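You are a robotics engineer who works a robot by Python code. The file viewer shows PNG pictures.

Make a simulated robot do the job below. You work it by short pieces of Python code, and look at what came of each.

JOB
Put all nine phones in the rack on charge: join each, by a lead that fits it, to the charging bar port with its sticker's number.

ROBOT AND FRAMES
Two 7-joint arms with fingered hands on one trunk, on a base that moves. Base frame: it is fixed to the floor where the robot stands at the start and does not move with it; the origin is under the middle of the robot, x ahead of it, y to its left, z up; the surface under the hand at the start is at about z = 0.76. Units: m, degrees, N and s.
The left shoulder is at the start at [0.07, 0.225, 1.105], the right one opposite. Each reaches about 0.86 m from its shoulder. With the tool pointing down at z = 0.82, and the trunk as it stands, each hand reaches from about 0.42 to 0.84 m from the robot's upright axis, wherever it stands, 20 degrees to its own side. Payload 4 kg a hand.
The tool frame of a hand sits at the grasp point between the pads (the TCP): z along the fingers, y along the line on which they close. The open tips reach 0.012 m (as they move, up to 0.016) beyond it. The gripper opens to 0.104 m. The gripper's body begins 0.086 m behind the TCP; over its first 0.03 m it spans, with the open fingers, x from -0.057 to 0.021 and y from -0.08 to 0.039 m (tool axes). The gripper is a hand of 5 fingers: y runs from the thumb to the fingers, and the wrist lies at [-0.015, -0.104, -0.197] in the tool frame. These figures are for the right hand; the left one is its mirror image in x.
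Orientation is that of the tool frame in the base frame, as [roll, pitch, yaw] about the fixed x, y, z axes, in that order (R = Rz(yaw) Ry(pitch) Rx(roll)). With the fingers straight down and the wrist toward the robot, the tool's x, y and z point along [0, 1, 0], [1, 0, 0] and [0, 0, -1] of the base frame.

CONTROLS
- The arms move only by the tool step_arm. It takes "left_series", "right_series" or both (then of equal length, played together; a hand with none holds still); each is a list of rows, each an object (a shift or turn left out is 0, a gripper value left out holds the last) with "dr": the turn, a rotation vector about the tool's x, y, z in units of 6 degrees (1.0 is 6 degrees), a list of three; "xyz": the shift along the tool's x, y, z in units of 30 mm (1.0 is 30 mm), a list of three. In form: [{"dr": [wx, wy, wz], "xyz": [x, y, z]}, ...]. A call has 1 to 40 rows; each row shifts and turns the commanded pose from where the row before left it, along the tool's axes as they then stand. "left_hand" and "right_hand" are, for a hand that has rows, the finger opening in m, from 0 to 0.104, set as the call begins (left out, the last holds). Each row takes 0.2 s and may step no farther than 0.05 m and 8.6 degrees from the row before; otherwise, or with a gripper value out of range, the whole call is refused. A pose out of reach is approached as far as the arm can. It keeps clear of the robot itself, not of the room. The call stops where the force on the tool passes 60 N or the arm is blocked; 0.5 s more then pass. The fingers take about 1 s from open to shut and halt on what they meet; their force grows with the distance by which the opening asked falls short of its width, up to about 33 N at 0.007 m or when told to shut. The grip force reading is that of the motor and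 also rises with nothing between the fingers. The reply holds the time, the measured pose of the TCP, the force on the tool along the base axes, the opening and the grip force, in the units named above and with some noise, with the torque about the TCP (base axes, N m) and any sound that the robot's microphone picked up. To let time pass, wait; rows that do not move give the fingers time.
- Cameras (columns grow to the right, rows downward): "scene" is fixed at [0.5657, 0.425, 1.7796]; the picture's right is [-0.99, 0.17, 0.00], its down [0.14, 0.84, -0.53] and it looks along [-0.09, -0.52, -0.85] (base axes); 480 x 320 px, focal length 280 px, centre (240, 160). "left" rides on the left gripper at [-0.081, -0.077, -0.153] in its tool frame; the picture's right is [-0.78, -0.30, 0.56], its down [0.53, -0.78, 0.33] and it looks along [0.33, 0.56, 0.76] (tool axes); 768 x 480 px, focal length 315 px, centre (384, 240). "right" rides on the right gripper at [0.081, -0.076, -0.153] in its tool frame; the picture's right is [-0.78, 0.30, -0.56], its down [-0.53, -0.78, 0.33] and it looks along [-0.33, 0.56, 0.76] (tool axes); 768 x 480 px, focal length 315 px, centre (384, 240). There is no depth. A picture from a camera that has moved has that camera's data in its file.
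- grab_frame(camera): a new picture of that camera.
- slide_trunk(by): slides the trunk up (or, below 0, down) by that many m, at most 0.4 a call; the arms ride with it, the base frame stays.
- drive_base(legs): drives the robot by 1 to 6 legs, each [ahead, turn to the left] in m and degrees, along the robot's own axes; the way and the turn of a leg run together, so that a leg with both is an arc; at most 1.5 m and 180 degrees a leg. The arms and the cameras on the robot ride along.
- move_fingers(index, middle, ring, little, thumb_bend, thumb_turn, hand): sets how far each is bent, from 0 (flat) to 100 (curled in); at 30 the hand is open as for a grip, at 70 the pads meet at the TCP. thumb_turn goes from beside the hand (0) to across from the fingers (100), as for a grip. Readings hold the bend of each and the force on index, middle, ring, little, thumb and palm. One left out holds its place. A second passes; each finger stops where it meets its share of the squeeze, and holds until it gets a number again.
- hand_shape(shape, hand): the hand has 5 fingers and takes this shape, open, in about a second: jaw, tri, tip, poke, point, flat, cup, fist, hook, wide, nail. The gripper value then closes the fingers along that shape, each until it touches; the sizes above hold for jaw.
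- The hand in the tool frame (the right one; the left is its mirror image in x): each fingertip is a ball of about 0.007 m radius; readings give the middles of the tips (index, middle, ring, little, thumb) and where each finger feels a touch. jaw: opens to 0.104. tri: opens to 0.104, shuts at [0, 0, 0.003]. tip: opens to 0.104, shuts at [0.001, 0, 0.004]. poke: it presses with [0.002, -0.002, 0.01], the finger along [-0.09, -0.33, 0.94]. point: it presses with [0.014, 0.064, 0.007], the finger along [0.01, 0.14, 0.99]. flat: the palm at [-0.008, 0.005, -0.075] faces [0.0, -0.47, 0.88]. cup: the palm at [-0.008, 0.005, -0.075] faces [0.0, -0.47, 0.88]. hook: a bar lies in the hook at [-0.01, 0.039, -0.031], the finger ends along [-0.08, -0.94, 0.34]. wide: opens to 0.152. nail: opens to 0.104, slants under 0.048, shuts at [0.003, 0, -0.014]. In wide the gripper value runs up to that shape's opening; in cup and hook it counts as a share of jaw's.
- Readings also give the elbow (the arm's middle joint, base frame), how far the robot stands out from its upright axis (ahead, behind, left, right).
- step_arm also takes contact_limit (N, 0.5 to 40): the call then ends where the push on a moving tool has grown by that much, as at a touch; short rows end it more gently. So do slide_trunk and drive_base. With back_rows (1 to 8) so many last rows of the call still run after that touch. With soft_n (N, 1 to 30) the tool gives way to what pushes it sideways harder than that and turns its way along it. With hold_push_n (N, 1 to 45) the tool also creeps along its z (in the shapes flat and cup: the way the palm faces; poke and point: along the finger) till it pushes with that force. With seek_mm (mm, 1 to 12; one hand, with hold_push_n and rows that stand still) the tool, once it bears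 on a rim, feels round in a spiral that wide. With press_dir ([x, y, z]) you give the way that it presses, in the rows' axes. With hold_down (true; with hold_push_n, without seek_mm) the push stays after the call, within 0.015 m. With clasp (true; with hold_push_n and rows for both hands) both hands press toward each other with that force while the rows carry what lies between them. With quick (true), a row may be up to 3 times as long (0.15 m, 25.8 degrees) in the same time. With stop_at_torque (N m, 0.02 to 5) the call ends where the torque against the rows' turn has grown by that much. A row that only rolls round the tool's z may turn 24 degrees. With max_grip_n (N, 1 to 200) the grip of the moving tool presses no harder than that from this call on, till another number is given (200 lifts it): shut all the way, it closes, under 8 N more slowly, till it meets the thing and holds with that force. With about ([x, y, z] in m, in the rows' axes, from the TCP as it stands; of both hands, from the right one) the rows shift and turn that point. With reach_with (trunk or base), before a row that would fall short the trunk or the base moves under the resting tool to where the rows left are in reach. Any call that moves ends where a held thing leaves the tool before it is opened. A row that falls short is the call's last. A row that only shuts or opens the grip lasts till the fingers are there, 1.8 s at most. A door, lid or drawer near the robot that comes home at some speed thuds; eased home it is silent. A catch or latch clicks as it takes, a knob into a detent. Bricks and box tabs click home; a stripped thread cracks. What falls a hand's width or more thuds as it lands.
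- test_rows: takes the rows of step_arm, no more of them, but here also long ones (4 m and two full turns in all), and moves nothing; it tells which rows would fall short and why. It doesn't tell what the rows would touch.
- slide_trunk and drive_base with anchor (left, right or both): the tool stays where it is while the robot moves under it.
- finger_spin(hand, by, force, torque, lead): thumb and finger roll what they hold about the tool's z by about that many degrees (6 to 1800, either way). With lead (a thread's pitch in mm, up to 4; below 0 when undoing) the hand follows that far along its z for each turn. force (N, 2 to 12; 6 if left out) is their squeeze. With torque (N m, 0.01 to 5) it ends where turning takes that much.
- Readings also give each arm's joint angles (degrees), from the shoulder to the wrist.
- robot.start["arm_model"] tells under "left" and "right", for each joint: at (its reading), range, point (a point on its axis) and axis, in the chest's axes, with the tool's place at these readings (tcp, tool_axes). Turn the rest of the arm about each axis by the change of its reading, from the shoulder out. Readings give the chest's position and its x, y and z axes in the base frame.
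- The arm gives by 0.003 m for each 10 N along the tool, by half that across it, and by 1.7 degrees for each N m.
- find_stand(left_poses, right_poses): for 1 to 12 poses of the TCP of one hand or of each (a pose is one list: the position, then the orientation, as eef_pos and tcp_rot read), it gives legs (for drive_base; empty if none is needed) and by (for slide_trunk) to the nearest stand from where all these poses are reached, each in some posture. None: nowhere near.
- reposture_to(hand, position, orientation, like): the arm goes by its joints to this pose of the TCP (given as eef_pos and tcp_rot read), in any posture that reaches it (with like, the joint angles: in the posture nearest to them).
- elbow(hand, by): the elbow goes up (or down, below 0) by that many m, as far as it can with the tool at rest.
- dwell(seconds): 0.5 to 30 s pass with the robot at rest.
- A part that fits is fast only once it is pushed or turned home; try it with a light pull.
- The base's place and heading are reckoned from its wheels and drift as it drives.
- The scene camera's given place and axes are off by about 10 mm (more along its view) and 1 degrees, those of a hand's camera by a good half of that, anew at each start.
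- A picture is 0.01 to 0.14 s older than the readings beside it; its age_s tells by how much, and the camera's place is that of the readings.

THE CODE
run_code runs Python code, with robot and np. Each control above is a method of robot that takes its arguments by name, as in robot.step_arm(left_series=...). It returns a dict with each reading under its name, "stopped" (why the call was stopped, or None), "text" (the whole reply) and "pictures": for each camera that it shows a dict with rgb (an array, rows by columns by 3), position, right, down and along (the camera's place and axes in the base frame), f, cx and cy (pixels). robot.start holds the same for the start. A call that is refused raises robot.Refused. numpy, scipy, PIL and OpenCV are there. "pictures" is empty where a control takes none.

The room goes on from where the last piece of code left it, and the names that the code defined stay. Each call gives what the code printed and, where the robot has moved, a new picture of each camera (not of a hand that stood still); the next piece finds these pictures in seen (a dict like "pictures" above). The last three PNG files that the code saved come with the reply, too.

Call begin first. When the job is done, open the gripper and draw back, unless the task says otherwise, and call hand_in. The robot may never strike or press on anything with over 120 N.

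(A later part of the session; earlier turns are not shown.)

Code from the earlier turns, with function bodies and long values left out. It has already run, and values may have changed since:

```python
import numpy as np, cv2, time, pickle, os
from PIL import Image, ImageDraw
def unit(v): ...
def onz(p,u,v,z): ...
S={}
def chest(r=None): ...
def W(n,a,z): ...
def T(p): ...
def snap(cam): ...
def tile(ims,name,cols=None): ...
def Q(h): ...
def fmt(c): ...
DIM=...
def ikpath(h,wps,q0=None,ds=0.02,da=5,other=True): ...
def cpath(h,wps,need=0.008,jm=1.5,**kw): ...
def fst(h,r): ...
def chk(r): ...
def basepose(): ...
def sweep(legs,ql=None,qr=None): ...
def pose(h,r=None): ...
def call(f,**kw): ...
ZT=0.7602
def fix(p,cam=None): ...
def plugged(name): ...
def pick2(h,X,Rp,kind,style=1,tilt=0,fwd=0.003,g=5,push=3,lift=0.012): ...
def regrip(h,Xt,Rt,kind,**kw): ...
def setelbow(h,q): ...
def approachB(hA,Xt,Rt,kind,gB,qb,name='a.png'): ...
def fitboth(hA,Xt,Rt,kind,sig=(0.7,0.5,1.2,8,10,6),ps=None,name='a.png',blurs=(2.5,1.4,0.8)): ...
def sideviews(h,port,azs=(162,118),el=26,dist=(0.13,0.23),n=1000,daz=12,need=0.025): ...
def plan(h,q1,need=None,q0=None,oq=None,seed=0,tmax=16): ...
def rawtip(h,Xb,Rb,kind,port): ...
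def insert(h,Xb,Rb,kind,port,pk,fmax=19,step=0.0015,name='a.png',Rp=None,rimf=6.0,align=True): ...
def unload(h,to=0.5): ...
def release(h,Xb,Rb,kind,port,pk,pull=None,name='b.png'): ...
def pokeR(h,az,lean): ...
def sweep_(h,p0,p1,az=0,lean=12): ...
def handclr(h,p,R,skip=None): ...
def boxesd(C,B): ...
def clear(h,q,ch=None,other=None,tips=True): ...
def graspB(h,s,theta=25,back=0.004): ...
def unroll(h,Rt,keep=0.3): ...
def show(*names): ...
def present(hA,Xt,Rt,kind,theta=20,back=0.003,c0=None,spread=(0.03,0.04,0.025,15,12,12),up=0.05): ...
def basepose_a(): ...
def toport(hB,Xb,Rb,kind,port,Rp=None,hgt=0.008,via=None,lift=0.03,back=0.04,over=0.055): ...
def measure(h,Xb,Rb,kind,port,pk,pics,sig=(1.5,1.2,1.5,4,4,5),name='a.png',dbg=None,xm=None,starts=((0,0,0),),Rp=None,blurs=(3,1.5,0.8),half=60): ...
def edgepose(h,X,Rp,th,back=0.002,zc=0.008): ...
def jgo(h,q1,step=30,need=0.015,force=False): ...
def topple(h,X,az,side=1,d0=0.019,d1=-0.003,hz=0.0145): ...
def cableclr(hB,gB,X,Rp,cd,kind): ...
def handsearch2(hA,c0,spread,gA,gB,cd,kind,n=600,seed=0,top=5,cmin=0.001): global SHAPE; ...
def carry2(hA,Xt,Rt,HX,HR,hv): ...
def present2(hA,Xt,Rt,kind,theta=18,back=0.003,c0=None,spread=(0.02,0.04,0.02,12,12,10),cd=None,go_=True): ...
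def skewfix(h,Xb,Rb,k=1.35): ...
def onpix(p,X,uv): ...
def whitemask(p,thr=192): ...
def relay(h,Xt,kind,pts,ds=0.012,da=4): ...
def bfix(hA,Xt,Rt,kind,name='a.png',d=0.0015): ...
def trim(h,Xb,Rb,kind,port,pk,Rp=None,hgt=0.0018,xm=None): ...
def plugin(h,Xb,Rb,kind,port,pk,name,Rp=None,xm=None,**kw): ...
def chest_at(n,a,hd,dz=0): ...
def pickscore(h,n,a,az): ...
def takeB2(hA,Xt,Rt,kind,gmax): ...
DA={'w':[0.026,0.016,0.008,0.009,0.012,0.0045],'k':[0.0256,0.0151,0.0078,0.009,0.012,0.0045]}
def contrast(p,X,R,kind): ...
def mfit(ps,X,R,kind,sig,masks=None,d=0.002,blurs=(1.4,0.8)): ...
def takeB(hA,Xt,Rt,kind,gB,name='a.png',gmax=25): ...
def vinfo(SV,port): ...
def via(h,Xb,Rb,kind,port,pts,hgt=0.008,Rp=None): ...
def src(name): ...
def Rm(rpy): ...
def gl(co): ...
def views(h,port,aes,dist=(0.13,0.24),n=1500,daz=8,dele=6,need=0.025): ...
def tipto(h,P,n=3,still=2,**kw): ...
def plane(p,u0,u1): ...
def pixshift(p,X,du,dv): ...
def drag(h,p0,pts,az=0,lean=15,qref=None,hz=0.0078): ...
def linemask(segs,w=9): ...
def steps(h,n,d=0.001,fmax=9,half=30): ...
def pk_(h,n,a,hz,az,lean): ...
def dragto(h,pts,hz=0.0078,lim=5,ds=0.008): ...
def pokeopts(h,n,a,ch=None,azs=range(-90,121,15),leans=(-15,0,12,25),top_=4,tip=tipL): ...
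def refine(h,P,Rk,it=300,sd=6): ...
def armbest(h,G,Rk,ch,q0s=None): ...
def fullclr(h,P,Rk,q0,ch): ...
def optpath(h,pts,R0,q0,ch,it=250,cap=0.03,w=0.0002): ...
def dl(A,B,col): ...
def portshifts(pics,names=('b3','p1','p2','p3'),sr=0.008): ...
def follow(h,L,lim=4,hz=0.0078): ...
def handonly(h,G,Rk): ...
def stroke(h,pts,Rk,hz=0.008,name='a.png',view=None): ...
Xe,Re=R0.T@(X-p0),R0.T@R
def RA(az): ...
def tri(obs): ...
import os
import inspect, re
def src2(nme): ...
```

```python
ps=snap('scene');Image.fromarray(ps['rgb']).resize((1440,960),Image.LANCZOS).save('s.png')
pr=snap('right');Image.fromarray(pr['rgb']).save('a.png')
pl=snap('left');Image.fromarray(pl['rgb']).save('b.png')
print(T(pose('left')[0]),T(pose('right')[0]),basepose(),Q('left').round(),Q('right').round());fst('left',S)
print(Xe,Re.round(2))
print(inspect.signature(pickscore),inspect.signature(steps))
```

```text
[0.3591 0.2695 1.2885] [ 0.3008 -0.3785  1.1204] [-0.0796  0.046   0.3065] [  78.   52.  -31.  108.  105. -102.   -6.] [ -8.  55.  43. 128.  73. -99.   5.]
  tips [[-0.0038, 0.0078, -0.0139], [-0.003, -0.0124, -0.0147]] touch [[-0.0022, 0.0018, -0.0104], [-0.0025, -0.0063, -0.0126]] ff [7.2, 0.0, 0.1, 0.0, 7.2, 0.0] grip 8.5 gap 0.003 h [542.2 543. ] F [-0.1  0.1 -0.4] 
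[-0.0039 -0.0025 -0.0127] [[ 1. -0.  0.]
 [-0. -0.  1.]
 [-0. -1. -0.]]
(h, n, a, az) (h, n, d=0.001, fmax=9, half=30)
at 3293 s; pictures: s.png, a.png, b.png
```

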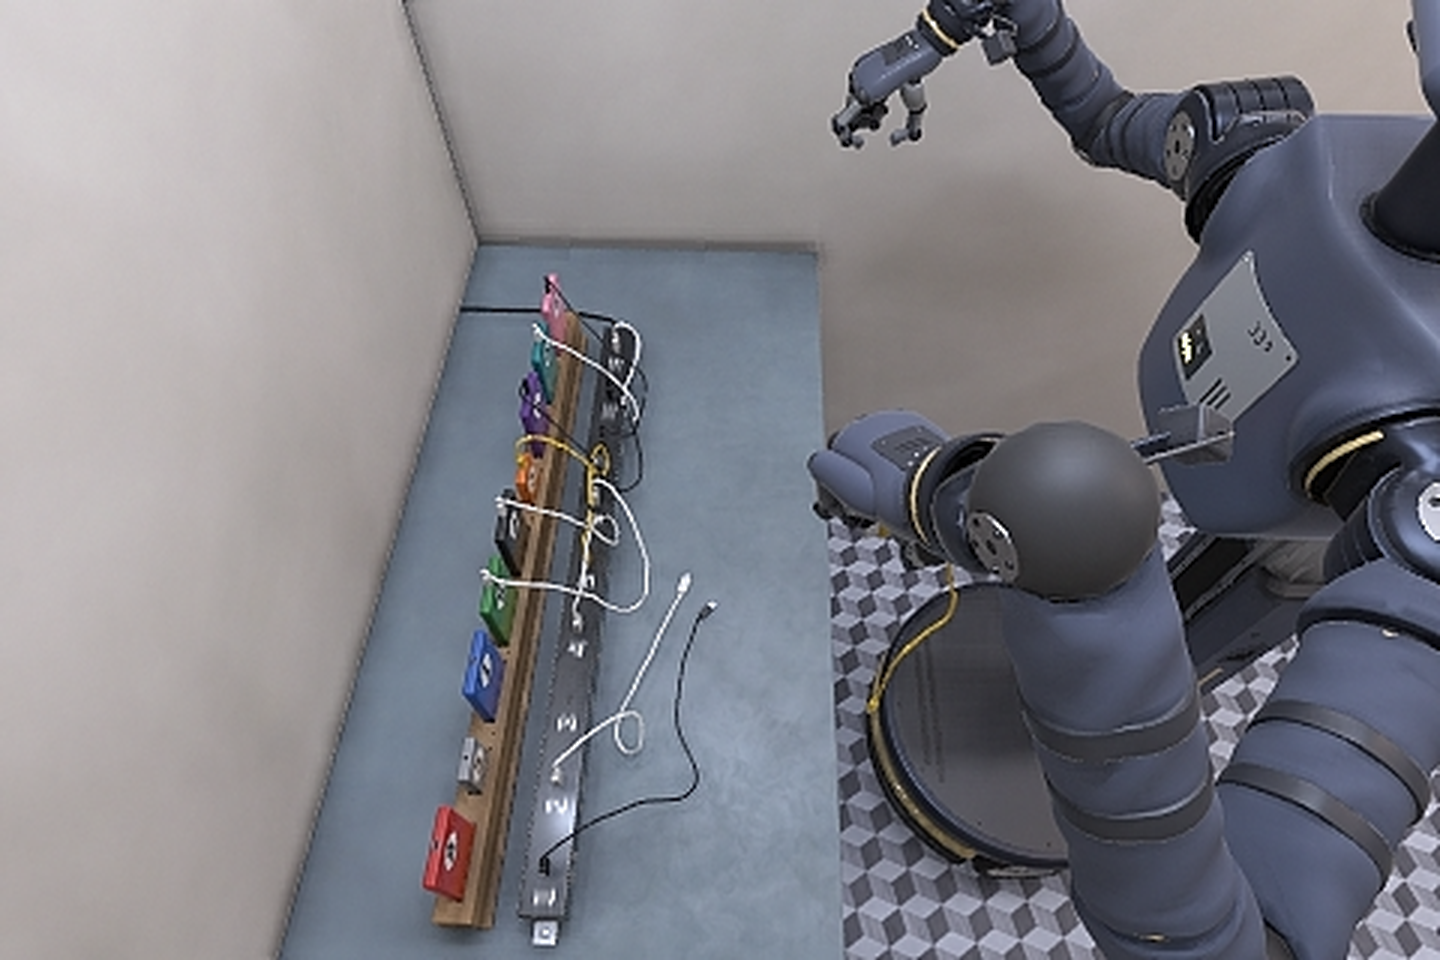

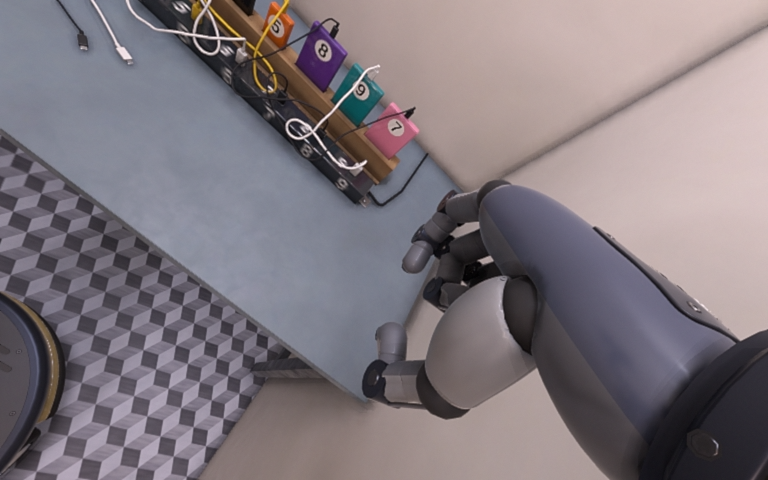

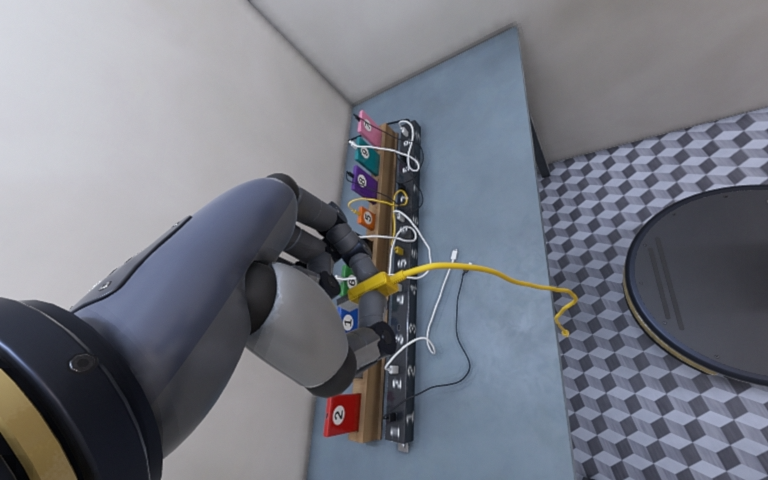

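```python
wps=[(W(0.45,0.20,1.287),RA(30)),(W(0.50,0.02,1.287),RA(40)),(W(0.54,-0.10,1.28),RA(45))]
qs,m=ikpath('left',wps);print(fmt(m),qs[-1].round())
r=chk(cpath('left',wps,ds=0.01,da=3,still=4));fst('left',r)
call(robot.dwell,seconds=1.5)
ps=snap('scene');Image.fromarray(ps['rgb']).resize((1440,960),Image.LANCZOS).save('s.png')
pr=snap('right');Image.fromarray(pr['rgb']).save('a.png')
pl=snap('left');Image.fromarray(pl['rgb']).save('b.png')
```

```text
{'table': 0.446, 'bar': 0.513, 'rack': 0.5, 'phones': 0.428, 'wall': 0.109, 'body': 0.189, 'other': 0.287, 'jm': 13.113} [ 98.  -9. -58.  49.  68. -82.  10.]
  tips [[-0.0038, 0.007, -0.0127], [-0.003, -0.0126, -0.0154]] touch [[-0.003, 0.0019, -0.0119], [-0.0017, -0.0056, -0.013]] ff [6.7, 0.0, 0.1, 0.1, 6.7, 0.0] grip 8.7 gap 0.0025 h [533.1 535.8] F [ 0.3 -0.2 -0.1]
at 3308 s; pictures: scene, left, s.png, a.png, b.png
```

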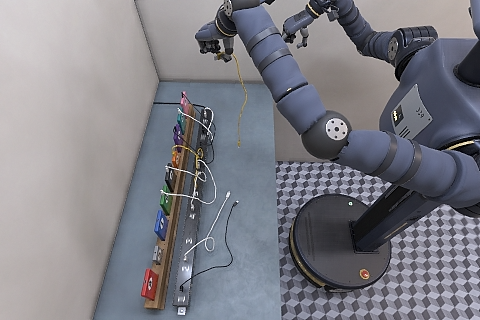

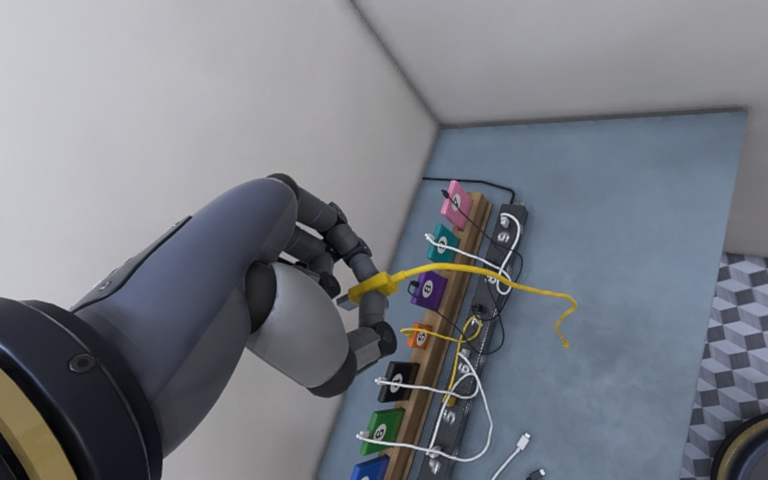

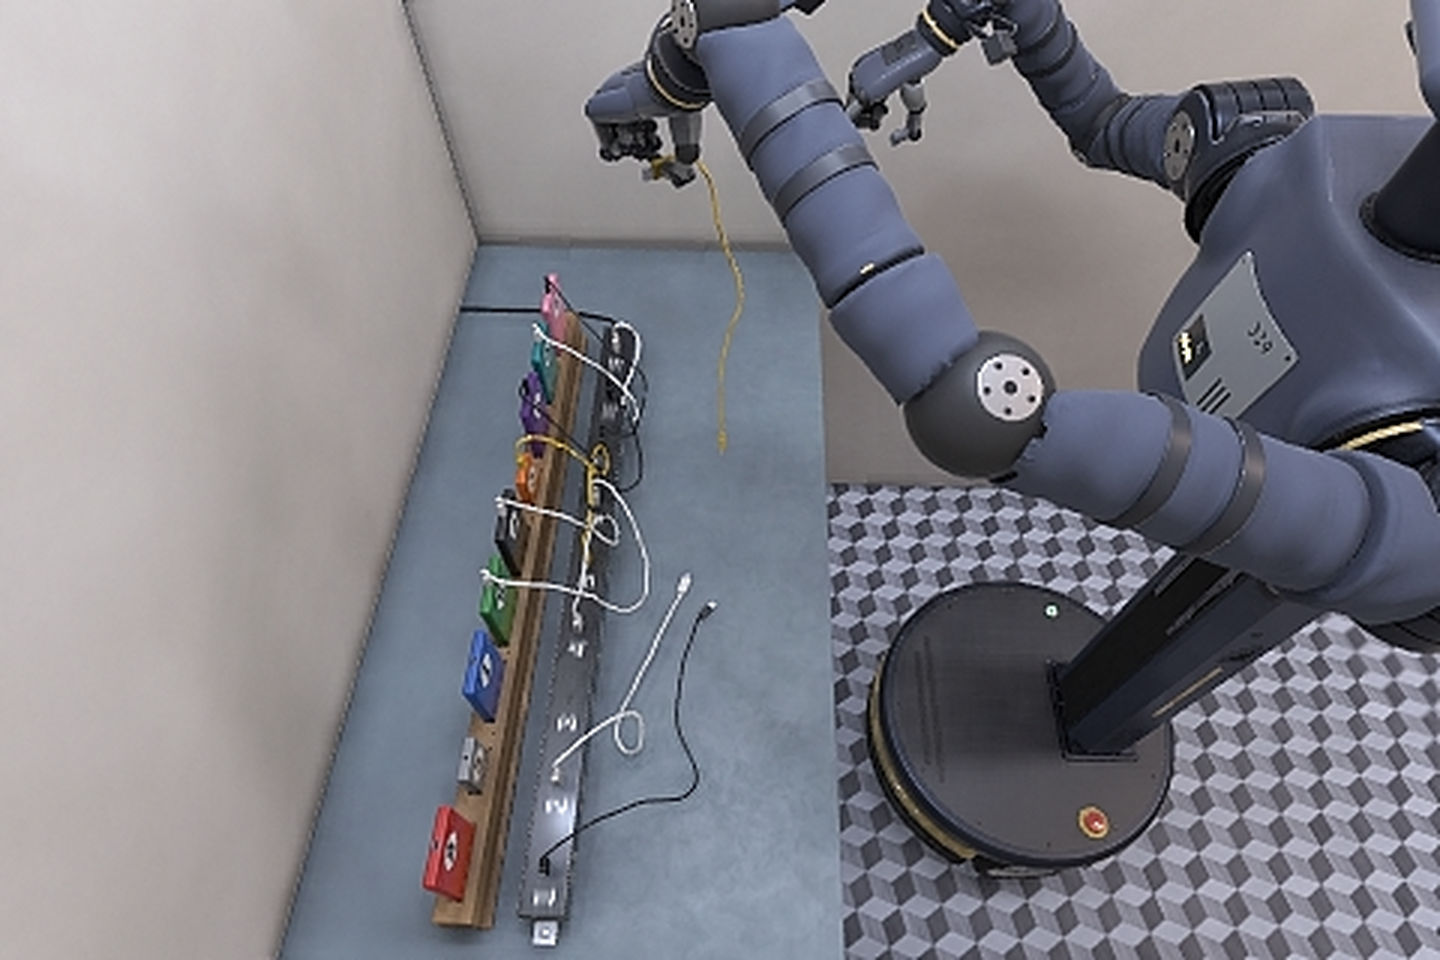

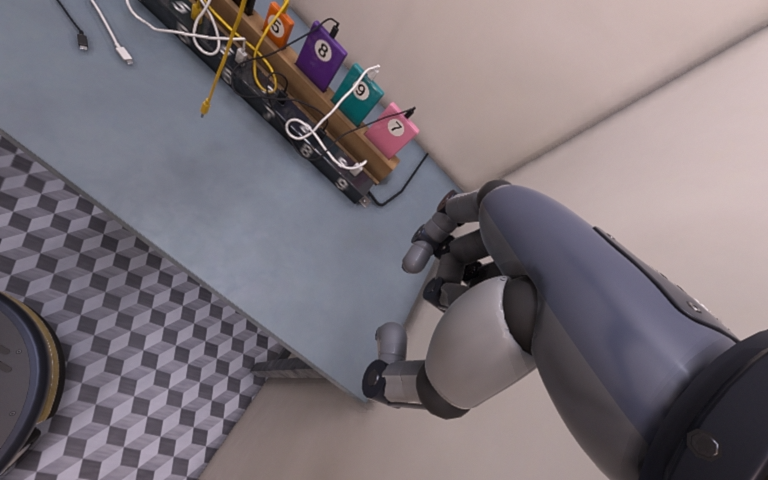

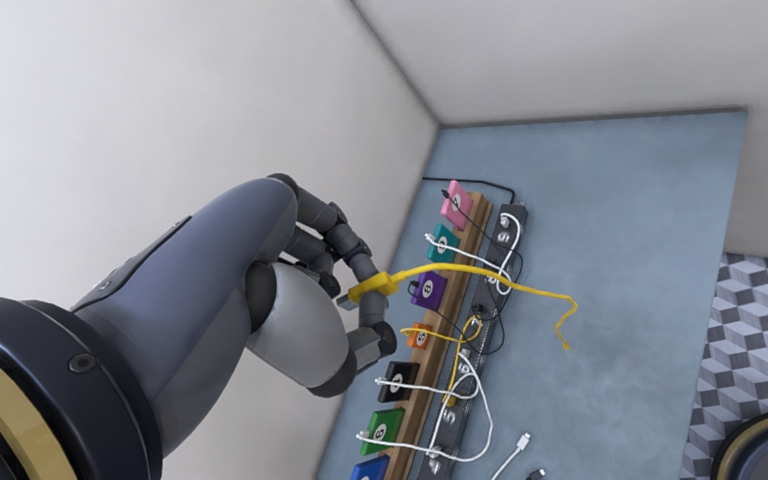

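```python
print(src2('tri'));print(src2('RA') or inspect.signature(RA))
def ray_(p,u,v):
    p=fix(p);d=p['along']+p['right']*(u-p['cx'])/p['f']+p['down']*(v-p['cy'])/p['f'];return np.array(p['position']),unit(d)
def tri_(obs):
    A=np.zeros((3,3));b=np.zeros(3)
    for p,u,v in obs:
        o,d=ray_(p,u,v);M=np.eye(3)-np.outer(d,d);A+=M;b+=M@o
    return np.linalg.solve(A,b)
J=tri_([(pr,203,116),(pl,568,349),(ps,240.5,151)]);print(T(J),T(pose('left')[0]))
print(T(tri_([(pr,203,116),(pl,568,349)])))
```

```text
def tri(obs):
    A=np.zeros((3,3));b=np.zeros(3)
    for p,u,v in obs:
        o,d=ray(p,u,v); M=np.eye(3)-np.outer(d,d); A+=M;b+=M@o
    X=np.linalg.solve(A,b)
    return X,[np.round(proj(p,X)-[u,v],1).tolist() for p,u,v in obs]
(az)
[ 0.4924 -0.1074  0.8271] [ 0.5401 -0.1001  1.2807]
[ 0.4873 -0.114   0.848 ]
at 3308 s; pictures: none, as the robot has not moved
```

```python
lay=[(W(0.57,-0.10,1.21),RA(45)),(W(0.57,-0.16,1.17),RA(45)),(W(0.56,-0.22,1.11),RA(45)),(W(0.50,-0.23,1.03),RA(50)),(W(0.46,-0.15,0.94),RA(55)),(W(0.45,-0.07,0.86),RA(55)),(W(0.46,-0.02,0.79),RA(55))]
for k in range(1,8):
    qs,m=ikpath('left',lay[:k]);print(k,fmt(m),qs[-1].round())
print(sweep([(0.12,0)]))
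print(src2('track'));print(src2('path'));print(src2('test'))
```

```text
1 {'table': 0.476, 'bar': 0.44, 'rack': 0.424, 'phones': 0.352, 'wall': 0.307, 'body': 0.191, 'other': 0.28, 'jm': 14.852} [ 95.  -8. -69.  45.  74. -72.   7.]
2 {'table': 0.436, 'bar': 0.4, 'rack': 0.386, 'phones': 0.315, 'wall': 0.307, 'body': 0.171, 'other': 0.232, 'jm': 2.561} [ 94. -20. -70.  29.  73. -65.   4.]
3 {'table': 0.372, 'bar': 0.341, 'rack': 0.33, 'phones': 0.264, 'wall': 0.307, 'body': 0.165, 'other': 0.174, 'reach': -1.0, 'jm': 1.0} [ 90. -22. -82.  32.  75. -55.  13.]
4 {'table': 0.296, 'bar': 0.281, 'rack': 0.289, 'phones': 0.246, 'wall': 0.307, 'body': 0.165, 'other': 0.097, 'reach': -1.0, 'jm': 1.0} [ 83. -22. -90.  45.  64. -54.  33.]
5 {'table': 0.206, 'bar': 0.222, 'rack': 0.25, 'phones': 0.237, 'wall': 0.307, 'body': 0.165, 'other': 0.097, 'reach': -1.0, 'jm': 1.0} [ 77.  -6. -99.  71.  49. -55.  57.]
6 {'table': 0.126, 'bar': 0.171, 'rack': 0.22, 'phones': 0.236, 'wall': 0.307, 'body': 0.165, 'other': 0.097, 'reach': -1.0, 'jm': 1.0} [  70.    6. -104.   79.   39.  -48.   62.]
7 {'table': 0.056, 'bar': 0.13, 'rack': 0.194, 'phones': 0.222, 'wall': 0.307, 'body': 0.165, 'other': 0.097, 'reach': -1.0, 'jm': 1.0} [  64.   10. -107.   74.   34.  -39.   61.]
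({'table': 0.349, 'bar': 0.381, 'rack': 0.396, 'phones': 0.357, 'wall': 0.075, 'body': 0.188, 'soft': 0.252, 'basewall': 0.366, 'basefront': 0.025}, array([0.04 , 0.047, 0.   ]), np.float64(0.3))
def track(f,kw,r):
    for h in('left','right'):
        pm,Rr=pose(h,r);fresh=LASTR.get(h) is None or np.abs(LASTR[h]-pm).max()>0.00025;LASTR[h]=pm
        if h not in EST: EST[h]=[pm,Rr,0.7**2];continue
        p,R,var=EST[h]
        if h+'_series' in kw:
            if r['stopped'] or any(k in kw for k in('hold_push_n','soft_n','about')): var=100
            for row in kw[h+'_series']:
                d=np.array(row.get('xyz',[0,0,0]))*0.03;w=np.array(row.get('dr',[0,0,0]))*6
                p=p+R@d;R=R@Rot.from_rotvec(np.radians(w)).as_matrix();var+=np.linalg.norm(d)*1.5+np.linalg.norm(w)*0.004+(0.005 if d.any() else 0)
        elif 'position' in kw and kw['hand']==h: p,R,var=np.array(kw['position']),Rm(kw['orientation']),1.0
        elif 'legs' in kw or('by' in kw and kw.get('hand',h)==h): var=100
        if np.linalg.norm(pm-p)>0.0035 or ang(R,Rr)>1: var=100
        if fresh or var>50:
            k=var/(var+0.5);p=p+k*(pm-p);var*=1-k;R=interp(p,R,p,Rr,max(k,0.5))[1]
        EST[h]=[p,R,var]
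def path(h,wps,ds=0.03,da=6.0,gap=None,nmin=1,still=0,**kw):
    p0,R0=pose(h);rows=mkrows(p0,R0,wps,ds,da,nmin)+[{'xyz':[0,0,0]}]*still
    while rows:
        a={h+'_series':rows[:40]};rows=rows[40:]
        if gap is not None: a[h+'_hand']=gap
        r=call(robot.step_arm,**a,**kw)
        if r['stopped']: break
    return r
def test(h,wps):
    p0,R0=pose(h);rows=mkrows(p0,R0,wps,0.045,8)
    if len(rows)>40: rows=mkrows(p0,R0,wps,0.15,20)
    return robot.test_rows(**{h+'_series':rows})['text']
at 3308 s; pictures: none, as the robot has not moved
```

```python
r=call(robot.drive_base,legs=[[0.12,0]],anchor='left');print(r['stopped'],basepose(),T(pose('left')[0]),T(pose('right')[0]),Q('left').round(),Q('right').round(),T(chest()[0]));fst('left',r)
for k in (1,3,4,7):
    qs,m=ikpath('left',lay[:k]);print(k,fmt(m),qs[-1].round())
```

```text
None [0.0412 0.043  0.2065] [ 0.5403 -0.0997  1.2808] [ 0.4203 -0.378   1.1188] [101.   1. -66.  82.  76. -85.  36.] [ -7.  55.  43. 128.  72. -99.   5.] [0.0402 0.0445 1.2768]
  tips [[-0.0045, 0.0059, -0.014], [-0.0011, -0.0121, -0.015]] touch [[-0.0021, 0.0011, -0.0131], [-0.0015, -0.0052, -0.0135]] ff [6.8, 0.0, 0.1, 0.1, 6.8, 0.0] grip 8.1 gap 0.0035 h [534.6 535.6] F [-0.4 -0.5  0.3] 
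1 {'table': 0.474, 'bar': 0.44, 'rack': 0.424, 'phones': 0.352, 'wall': 0.307, 'body': 0.21, 'other': 0.205, 'jm': 24.854} [ 93.   3. -71.  83.  70. -79.  34.]
3 {'table': 0.376, 'bar': 0.342, 'rack': 0.332, 'phones': 0.266, 'wall': 0.307, 'body': 0.182, 'other': 0.093, 'jm': 7.156} [ 87. -16. -80.  65.  61. -68.  37.]
4 {'table': 0.296, 'bar': 0.28, 'rack': 0.288, 'phones': 0.244, 'wall': 0.307, 'body': 0.176, 'other': 0.071, 'jm': 6.545} [ 80. -16. -88.  75.  49. -69.  56.]
7 {'table': 0.056, 'bar': 0.13, 'rack': 0.194, 'phones': 0.222, 'wall': 0.283, 'body': 0.13, 'other': 0.071, 'jm': 6.545} [  59.   15. -109.   97.   16.  -55.   77.]
at 3312 s; pictures: scene, right
```

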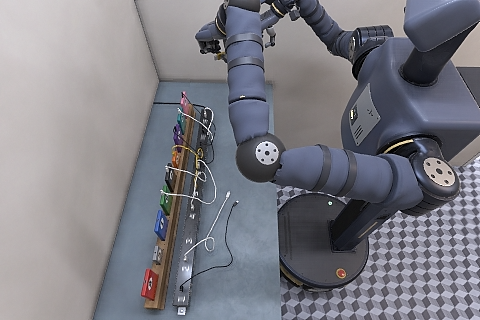

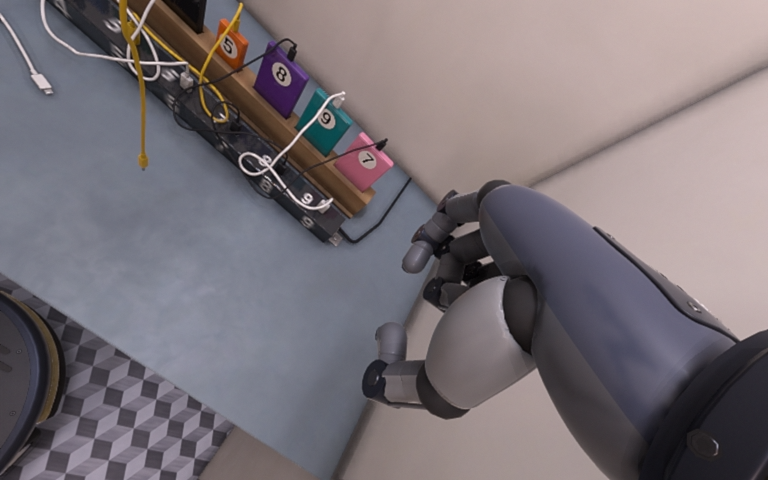

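```python
r=chk(cpath('left',lay[:3],ds=0.008,da=3,still=3));fst('left',r)
pr=snap('right');Image.fromarray(pr['rgb']).save('a.png')
```

```text
tips [[-0.0045, 0.0059, -0.014], [-0.003, -0.0117, -0.0158]] touch [[-0.0046, 0.0023, -0.0142], [-0.0034, -0.0061, -0.0149]] ff [6.5, 0.0, 0.0, 0.0, 6.5, 0.0] grip 8.8 gap 0.0032 h [363.3 365.1] F [-0.3  0.2 -0.4]
at 3320 s; pictures: scene, left, a.png
```

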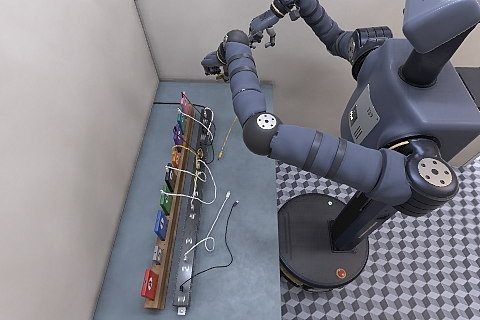

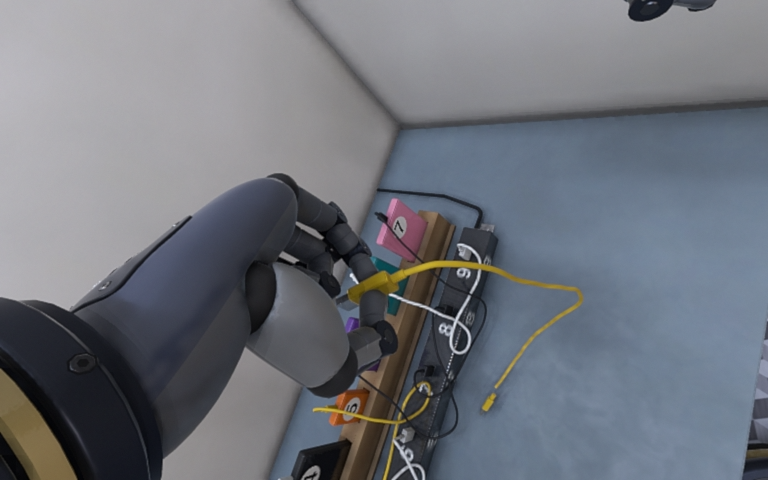

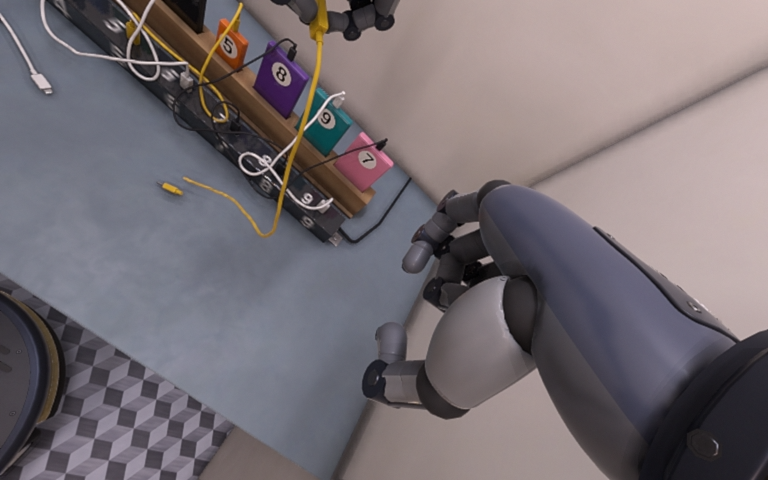

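```python
ims=[]
for k in range(6):
    call(robot.dwell,seconds=0.5)
    p=snap('right');ims.append(Image.fromarray(p['rgb']).crop((120,130,300,260)).resize((540,390),Image.LANCZOS))
tile(ims,'a.png',3)
```

```text
at 3327 s; pictures: scene, a.png
```

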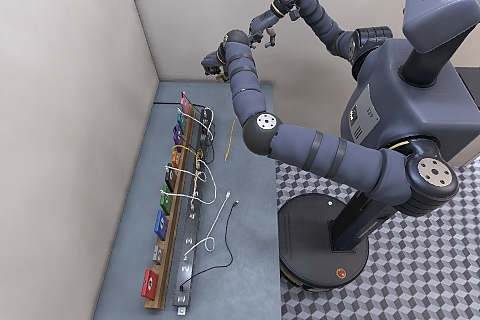

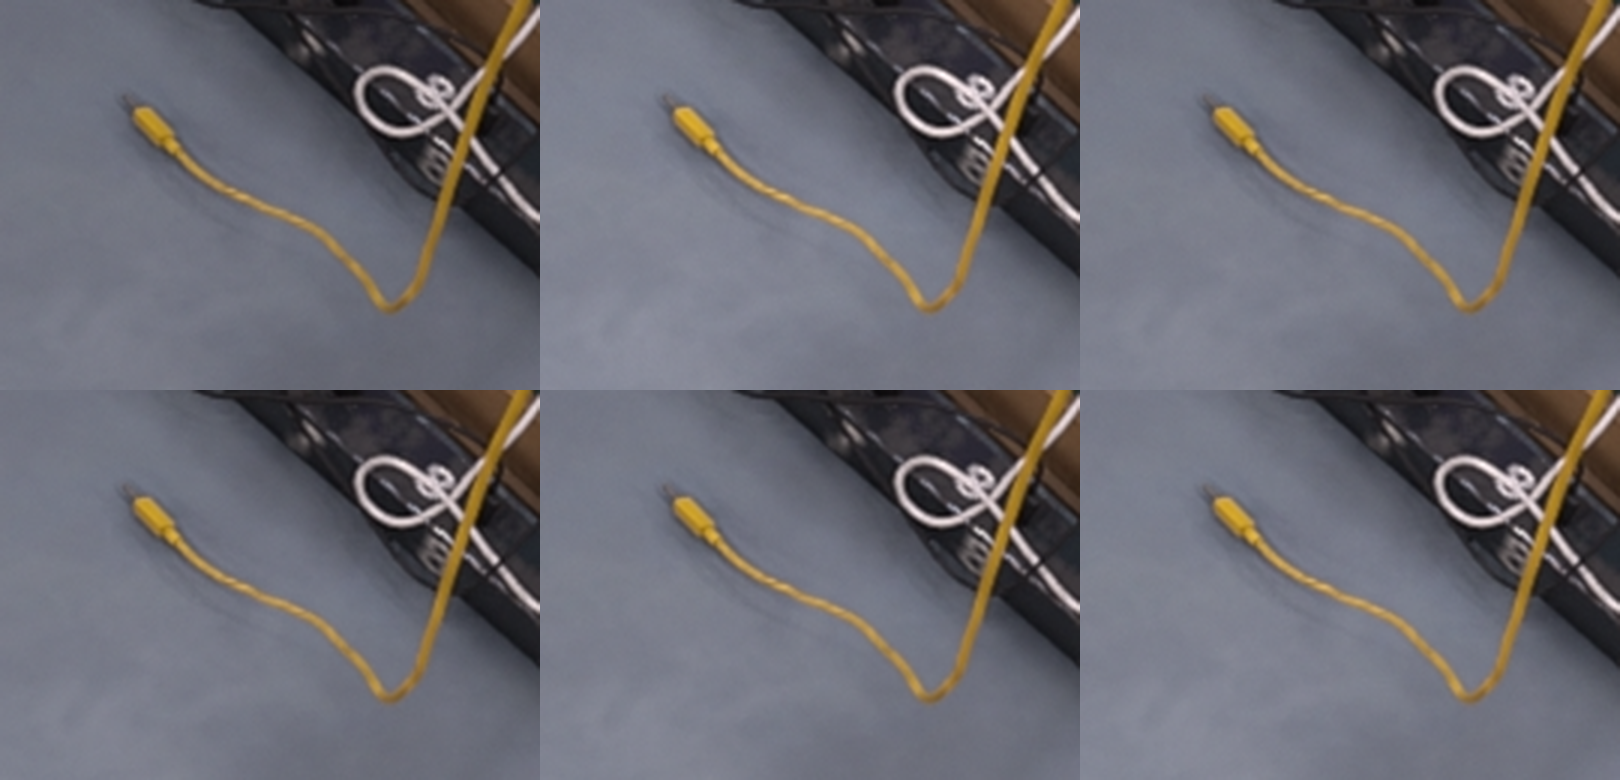

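```python
ims=[]
for wp in [(W(0.53,-0.23,1.04),RA(48)),(W(0.50,-0.20,0.98),RA(52))]:
    r=chk(cpath('left',[wp],ds=0.008,da=3,still=3));fst('left',r)
    p=snap('right');ims.append(Image.fromarray(p['rgb']))
tile(ims,'a.png',2)
```

```text
tips [[-0.0038, 0.0065, -0.0148], [-0.0027, -0.0124, -0.0152]] touch [[-0.0029, 0.0022, -0.0124], [-0.0032, -0.0068, -0.0134]] ff [6.7, 0.0, 0.1, 0.0, 6.6, 0.1] grip 8.1 gap 0.0031 h [294.4 294.9] F [-0.1 -0.2  0.3] 
  tips [[-0.0042, 0.0066, -0.013], [-0.0027, -0.0124, -0.0152]] touch [[-0.0037, 0.0023, -0.0139], [-0.0027, -0.0054, -0.0144]] ff [5.9, 0.0, 0.1, 0.0, 6.1, 0.0] grip 8.0 gap 0.0027 h [233.2 235.4] F [-0.2 -0.1 -0.5]
at 3335 s; pictures: scene, left, a.png
```

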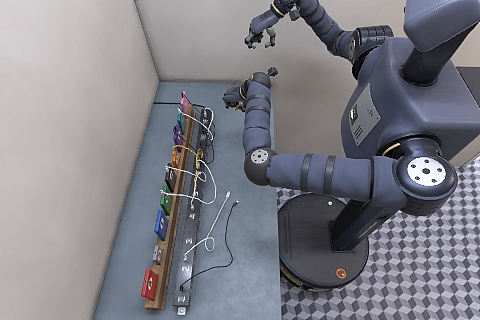

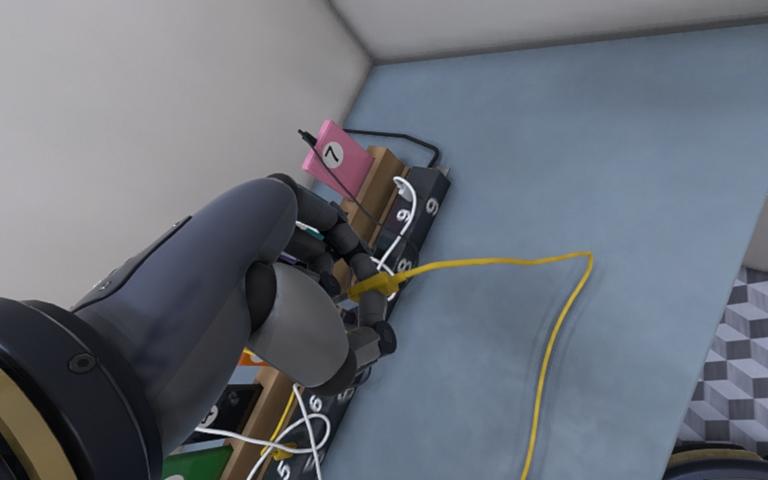

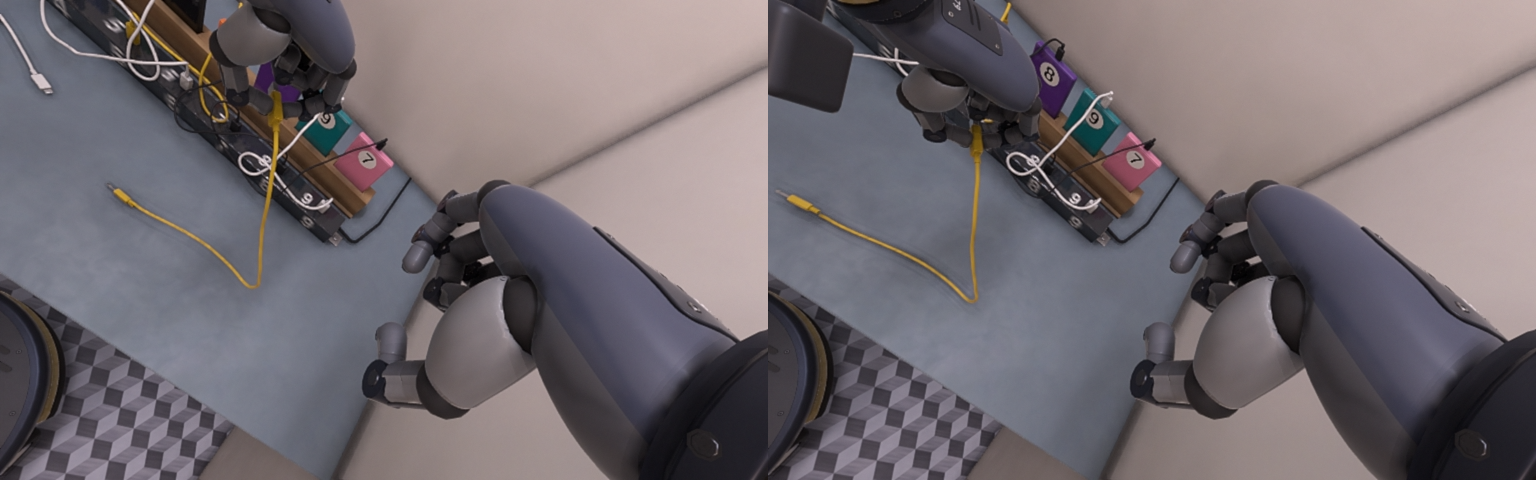

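```python
print(T(onz(fix(p),30,205,ZT+0.004)),T(onz(fix(p),205,300,ZT+0.01)))
print(T(chest()[0]))
for n_,a_ in[(0.42,0.08),(0.42,0.13),(0.42,0.18)]:
    print(n_,a_,[(az,round(float(pickscore('right',n_,a_,az)[0]),2)) for az in(30,50,70,90)])
for wp in[(W(0.55,-0.25,1.22),RA(45)),(W(0.53,-0.25,1.22),RA(70)),(W(0.52,-0.22,1.22),RA(90)),(W(0.55,-0.28,1.22),RA(30)),(W(0.53,-0.28,1.22),RA(60))]:
    qs,m=ikpath('left',[(W(0.52,-0.20,1.15),RA(50)),wp]);print(T(wp[0]).round(2),fmt(m),qs[-1].round())
```

```text
[ 0.4033 -0.0683  0.7642] [ 0.4327 -0.2879  0.7702]
[0.0402 0.0444 1.2768]
0.42 0.08 [(30, 1.4), (50, 1.4), (70, 1.19), (90, 0.9)]
0.42 0.13 [(30, 1.4), (50, 1.11), (70, 0.76), (90, 0.39)]
0.42 0.18 [(30, 1.03), (50, 0.68), (70, 0.21), (90, -9.0)]
[ 0.55 -0.25  1.22] {'table': 0.266, 'bar': 0.253, 'rack': 0.263, 'phones': 0.226, 'wall': 0.303, 'body': 0.15, 'other': 0.067, 'reach': -1.0, 'jm': 1.0} [110. -22. -90.  53.  90. -63.  34.]
[ 0.53 -0.25  1.22] {'table': 0.266, 'bar': 0.253, 'rack': 0.263, 'phones': 0.226, 'wall': 0.288, 'body': 0.138, 'other': 0.066, 'reach': -1.0, 'jm': 1.0} [116. -22. -94.  58.  84. -72.  70.]
[ 0.52 -0.22  1.22] {'table': 0.266, 'bar': 0.253, 'rack': 0.263, 'phones': 0.226, 'wall': 0.284, 'body': 0.131, 'other': 0.065, 'reach': -1.0, 'jm': 1.0} [119. -22. -96.  62.  86. -83.  91.]
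[ 0.55 -0.28  1.22] {'table': 0.266, 'bar': 0.253, 'rack': 0.263, 'phones': 0.226, 'wall': 0.289, 'body': 0.145, 'other': 0.067, 'reach': -1.0, 'jm': 1.0} [113. -22. -98.  47. 108. -53.  15.]
[ 0.53 -0.28  1.22] {'table': 0.266, 'bar': 0.253, 'rack': 0.263, 'phones': 0.226, 'wall': 0.293, 'body': 0.141, 'other': 0.064, 'reach': -1.0, 'jm': 1.0} [115. -22. -93.  56.  84. -65.  61.]
at 3335 s; pictures: none, as the robot has not moved
```

```python
up=[(W(0.54,-0.21,1.05),RA(48)),(W(0.57,-0.20,1.14),RA(42)),(W(0.585,-0.19,1.22),RA(38))]
qs,m=ikpath('left',up);print(fmt(m),qs[-1].round())
r=chk(cpath('left',up,ds=0.008,da=3,still=3));fst('left',r)
p=snap('right');Image.fromarray(p['rgb']).save('a.png')
```

```text
{'table': 0.261, 'bar': 0.246, 'rack': 0.255, 'phones': 0.218, 'wall': 0.29, 'body': 0.18, 'other': 0.096, 'jm': 9.4} [ 97. -14. -71.  58.  74. -74.  20.]
  tips [[-0.0037, 0.0073, -0.0142], [-0.0027, -0.0124, -0.0152]] touch [[-0.003, 0.0022, -0.013], [-0.0025, -0.0056, -0.0123]] ff [7.6, 0.0, 0.1, 0.0, 7.6, 0.0] grip 8.1 gap 0.0031 h [474.2 475.3] F [ 0.4  0.3 -0.1]
at 3347 s; pictures: scene, left, a.png
```

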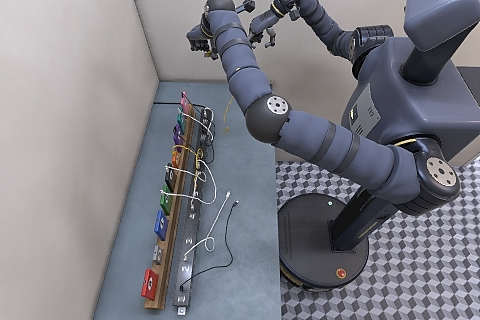

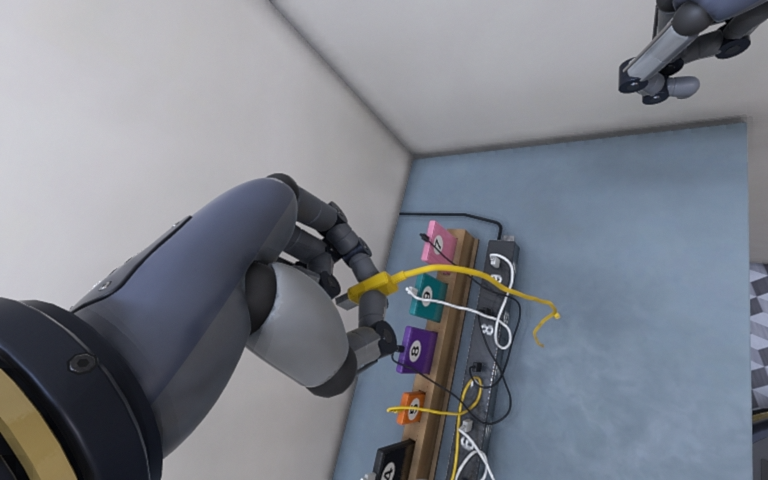

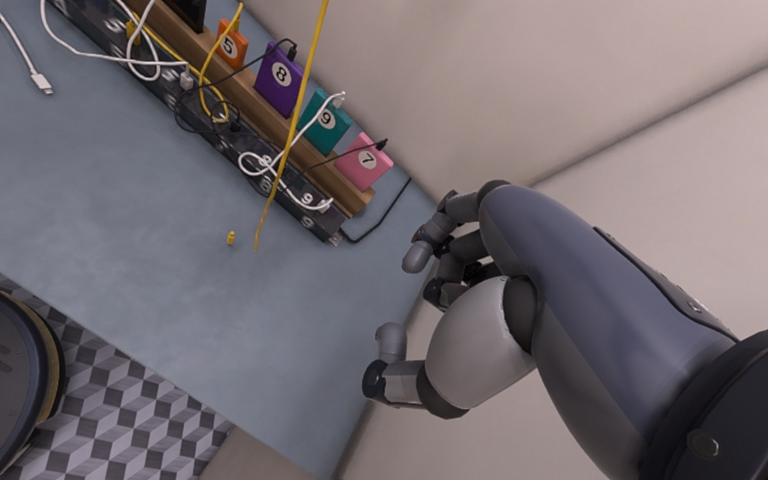

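```python
ims=[]
for k in range(6):
    call(robot.dwell,seconds=0.5)
    p=snap('right');ims.append(Image.fromarray(p['rgb']).crop((170,170,350,300)).resize((540,390),Image.LANCZOS))
tile(ims,'a.png',3)
```

```text
at 3357 s; pictures: scene, a.png
```

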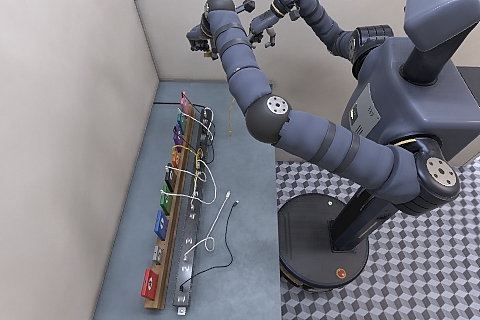

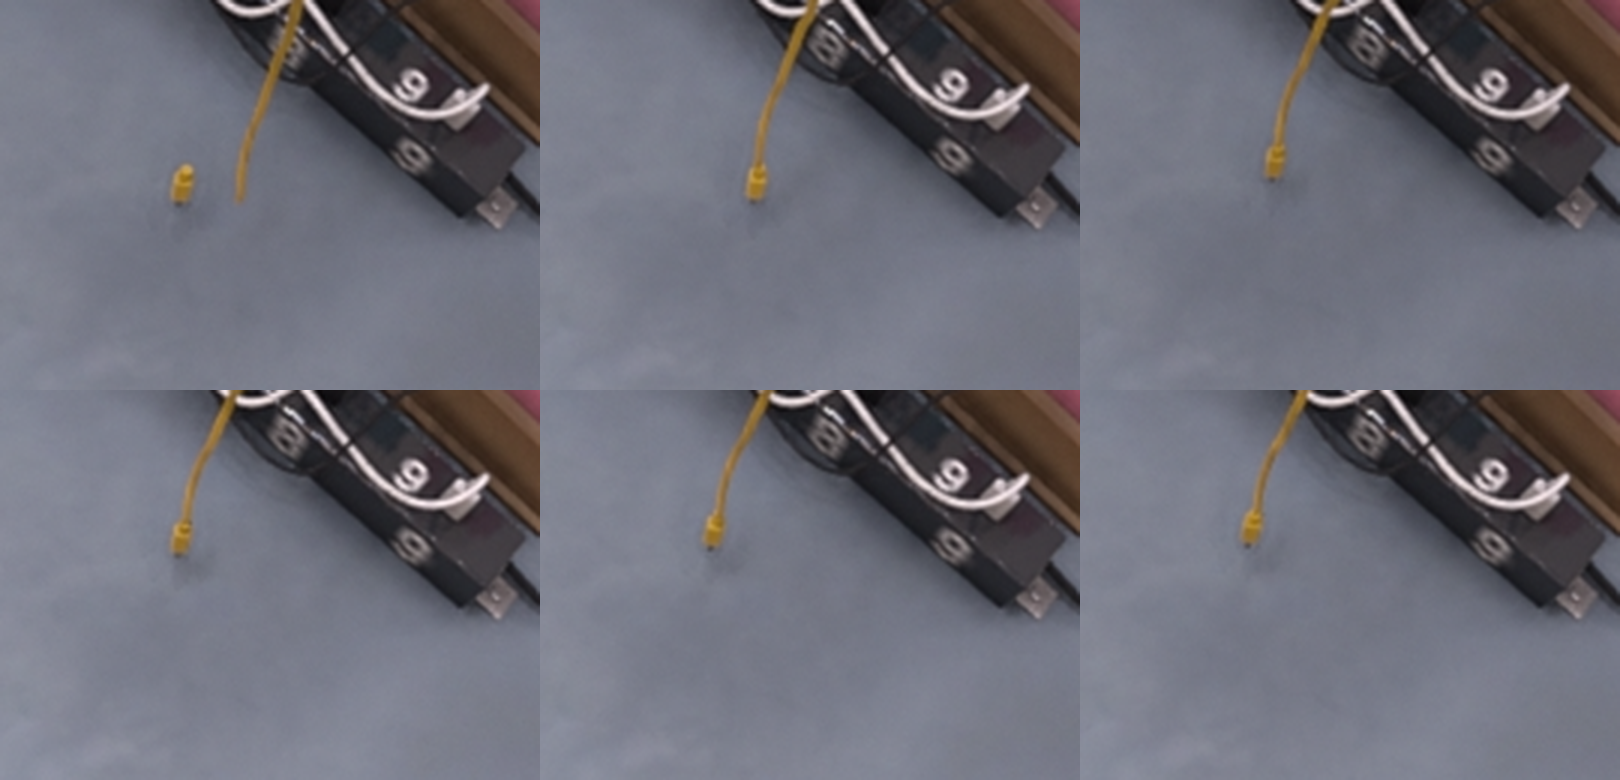

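```python
tr=[(W(0.585,-0.19,1.195),RA(40)),(W(0.57,-0.10,1.165),RA(50)),(W(0.54,-0.01,1.10),RA(60))]
qs,m=ikpath('left',tr);print(fmt(m),qs[-1].round())
r=chk(cpath('left',tr,ds=0.007,da=3,still=3));fst('left',r)
p=snap('right');Image.fromarray(p['rgb']).save('a.png')
```

```text
{'table': 0.366, 'bar': 0.336, 'rack': 0.331, 'phones': 0.271, 'wall': 0.262, 'body': 0.179, 'other': 0.151, 'jm': 11.638} [ 102.   19. -100.  108.   65.  -64.   68.]
  tips [[-0.0029, 0.0071, -0.0139], [-0.0016, -0.0122, -0.0153]] touch [[-0.0021, 0.0011, -0.0127], [-0.0021, -0.0063, -0.0138]] ff [6.9, 0.0, 0.0, 0.0, 7.0, 0.0] grip 8.0 gap 0.0031 h [354.4 355.8] F [ 0.1 -0.3 -0.5]
at 3366 s; pictures: scene, left, a.png
```

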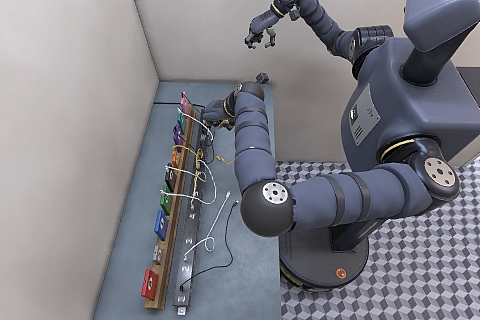

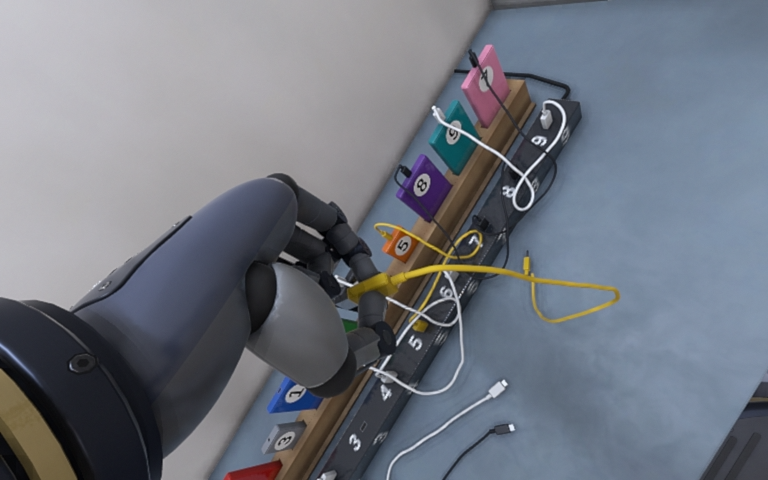

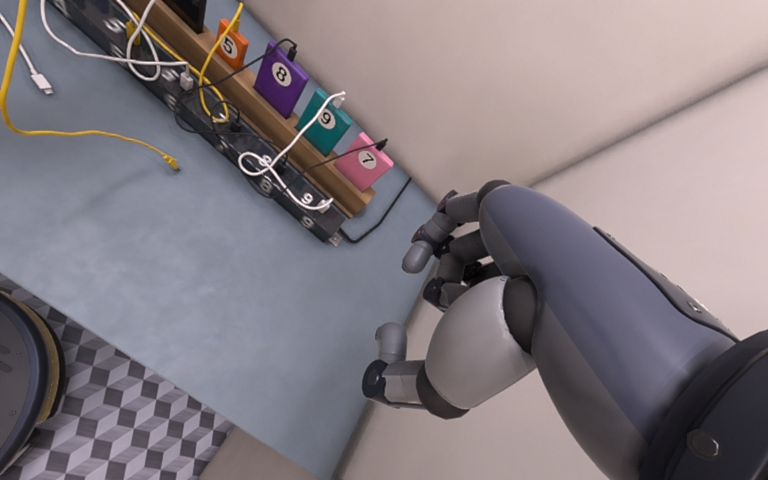

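```python
r=chk(cpath('left',[(W(0.52,0.05,1.02),RA(58))],ds=0.007,da=3,still=2))
r=call(robot.slide_trunk,by=-0.167,anchor='left');print(r['stopped'],T(chest()[0]),T(pose('left')[0]),T(pose('right')[0]),Q('left').round(),Q('right').round());fst('left',r)
print(fmt(clear('left',Q('left'),other=Q('right'))),fmt(clear('right',Q('right'))))
tr=[(W(0.48,0.09,0.92),RA(55)),(W(0.44,0.11,0.83),RA(55))]
qs,m=ikpath('left',tr);print(fmt(m),qs[-1].round())
```

```text
None [0.0401 0.0444 1.1104] [0.5209 0.0503 1.0203] [ 0.4213 -0.3782  0.9536] [113.  31. -96. 115.  80. -65.  58.] [ -7.  55.  42. 128.  72. -99.   5.]
  tips [[-0.0035, 0.0067, -0.0136], [-0.0036, -0.0121, -0.0159]] touch [[-0.003, 0.002, -0.0138], [-0.0023, -0.0061, -0.0144]] ff [6.5, 0.0, 0.0, 0.0, 6.6, 0.0] grip 8.0 gap 0.0033 h [273.7 275.9] F [0.1 0.1 0.4] 
{'table': 0.268, 'bar': 0.248, 'rack': 0.259, 'phones': 0.223, 'wall': 0.199, 'body': 0.194, 'other': 0.293, 'soft': 0.137} {'table': 0.2, 'bar': 0.245, 'rack': 0.285, 'phones': 0.281, 'wall': 0.075, 'body': 0.242, 'soft': 0.125}
{'table': 0.096, 'bar': 0.164, 'rack': 0.217, 'phones': 0.213, 'wall': 0.141, 'body': 0.12, 'other': 0.296, 'jm': 8.823} [  92.   43. -111.  135.   40.  -59.   73.]
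at 3377 s; pictures: scene, right, left
```

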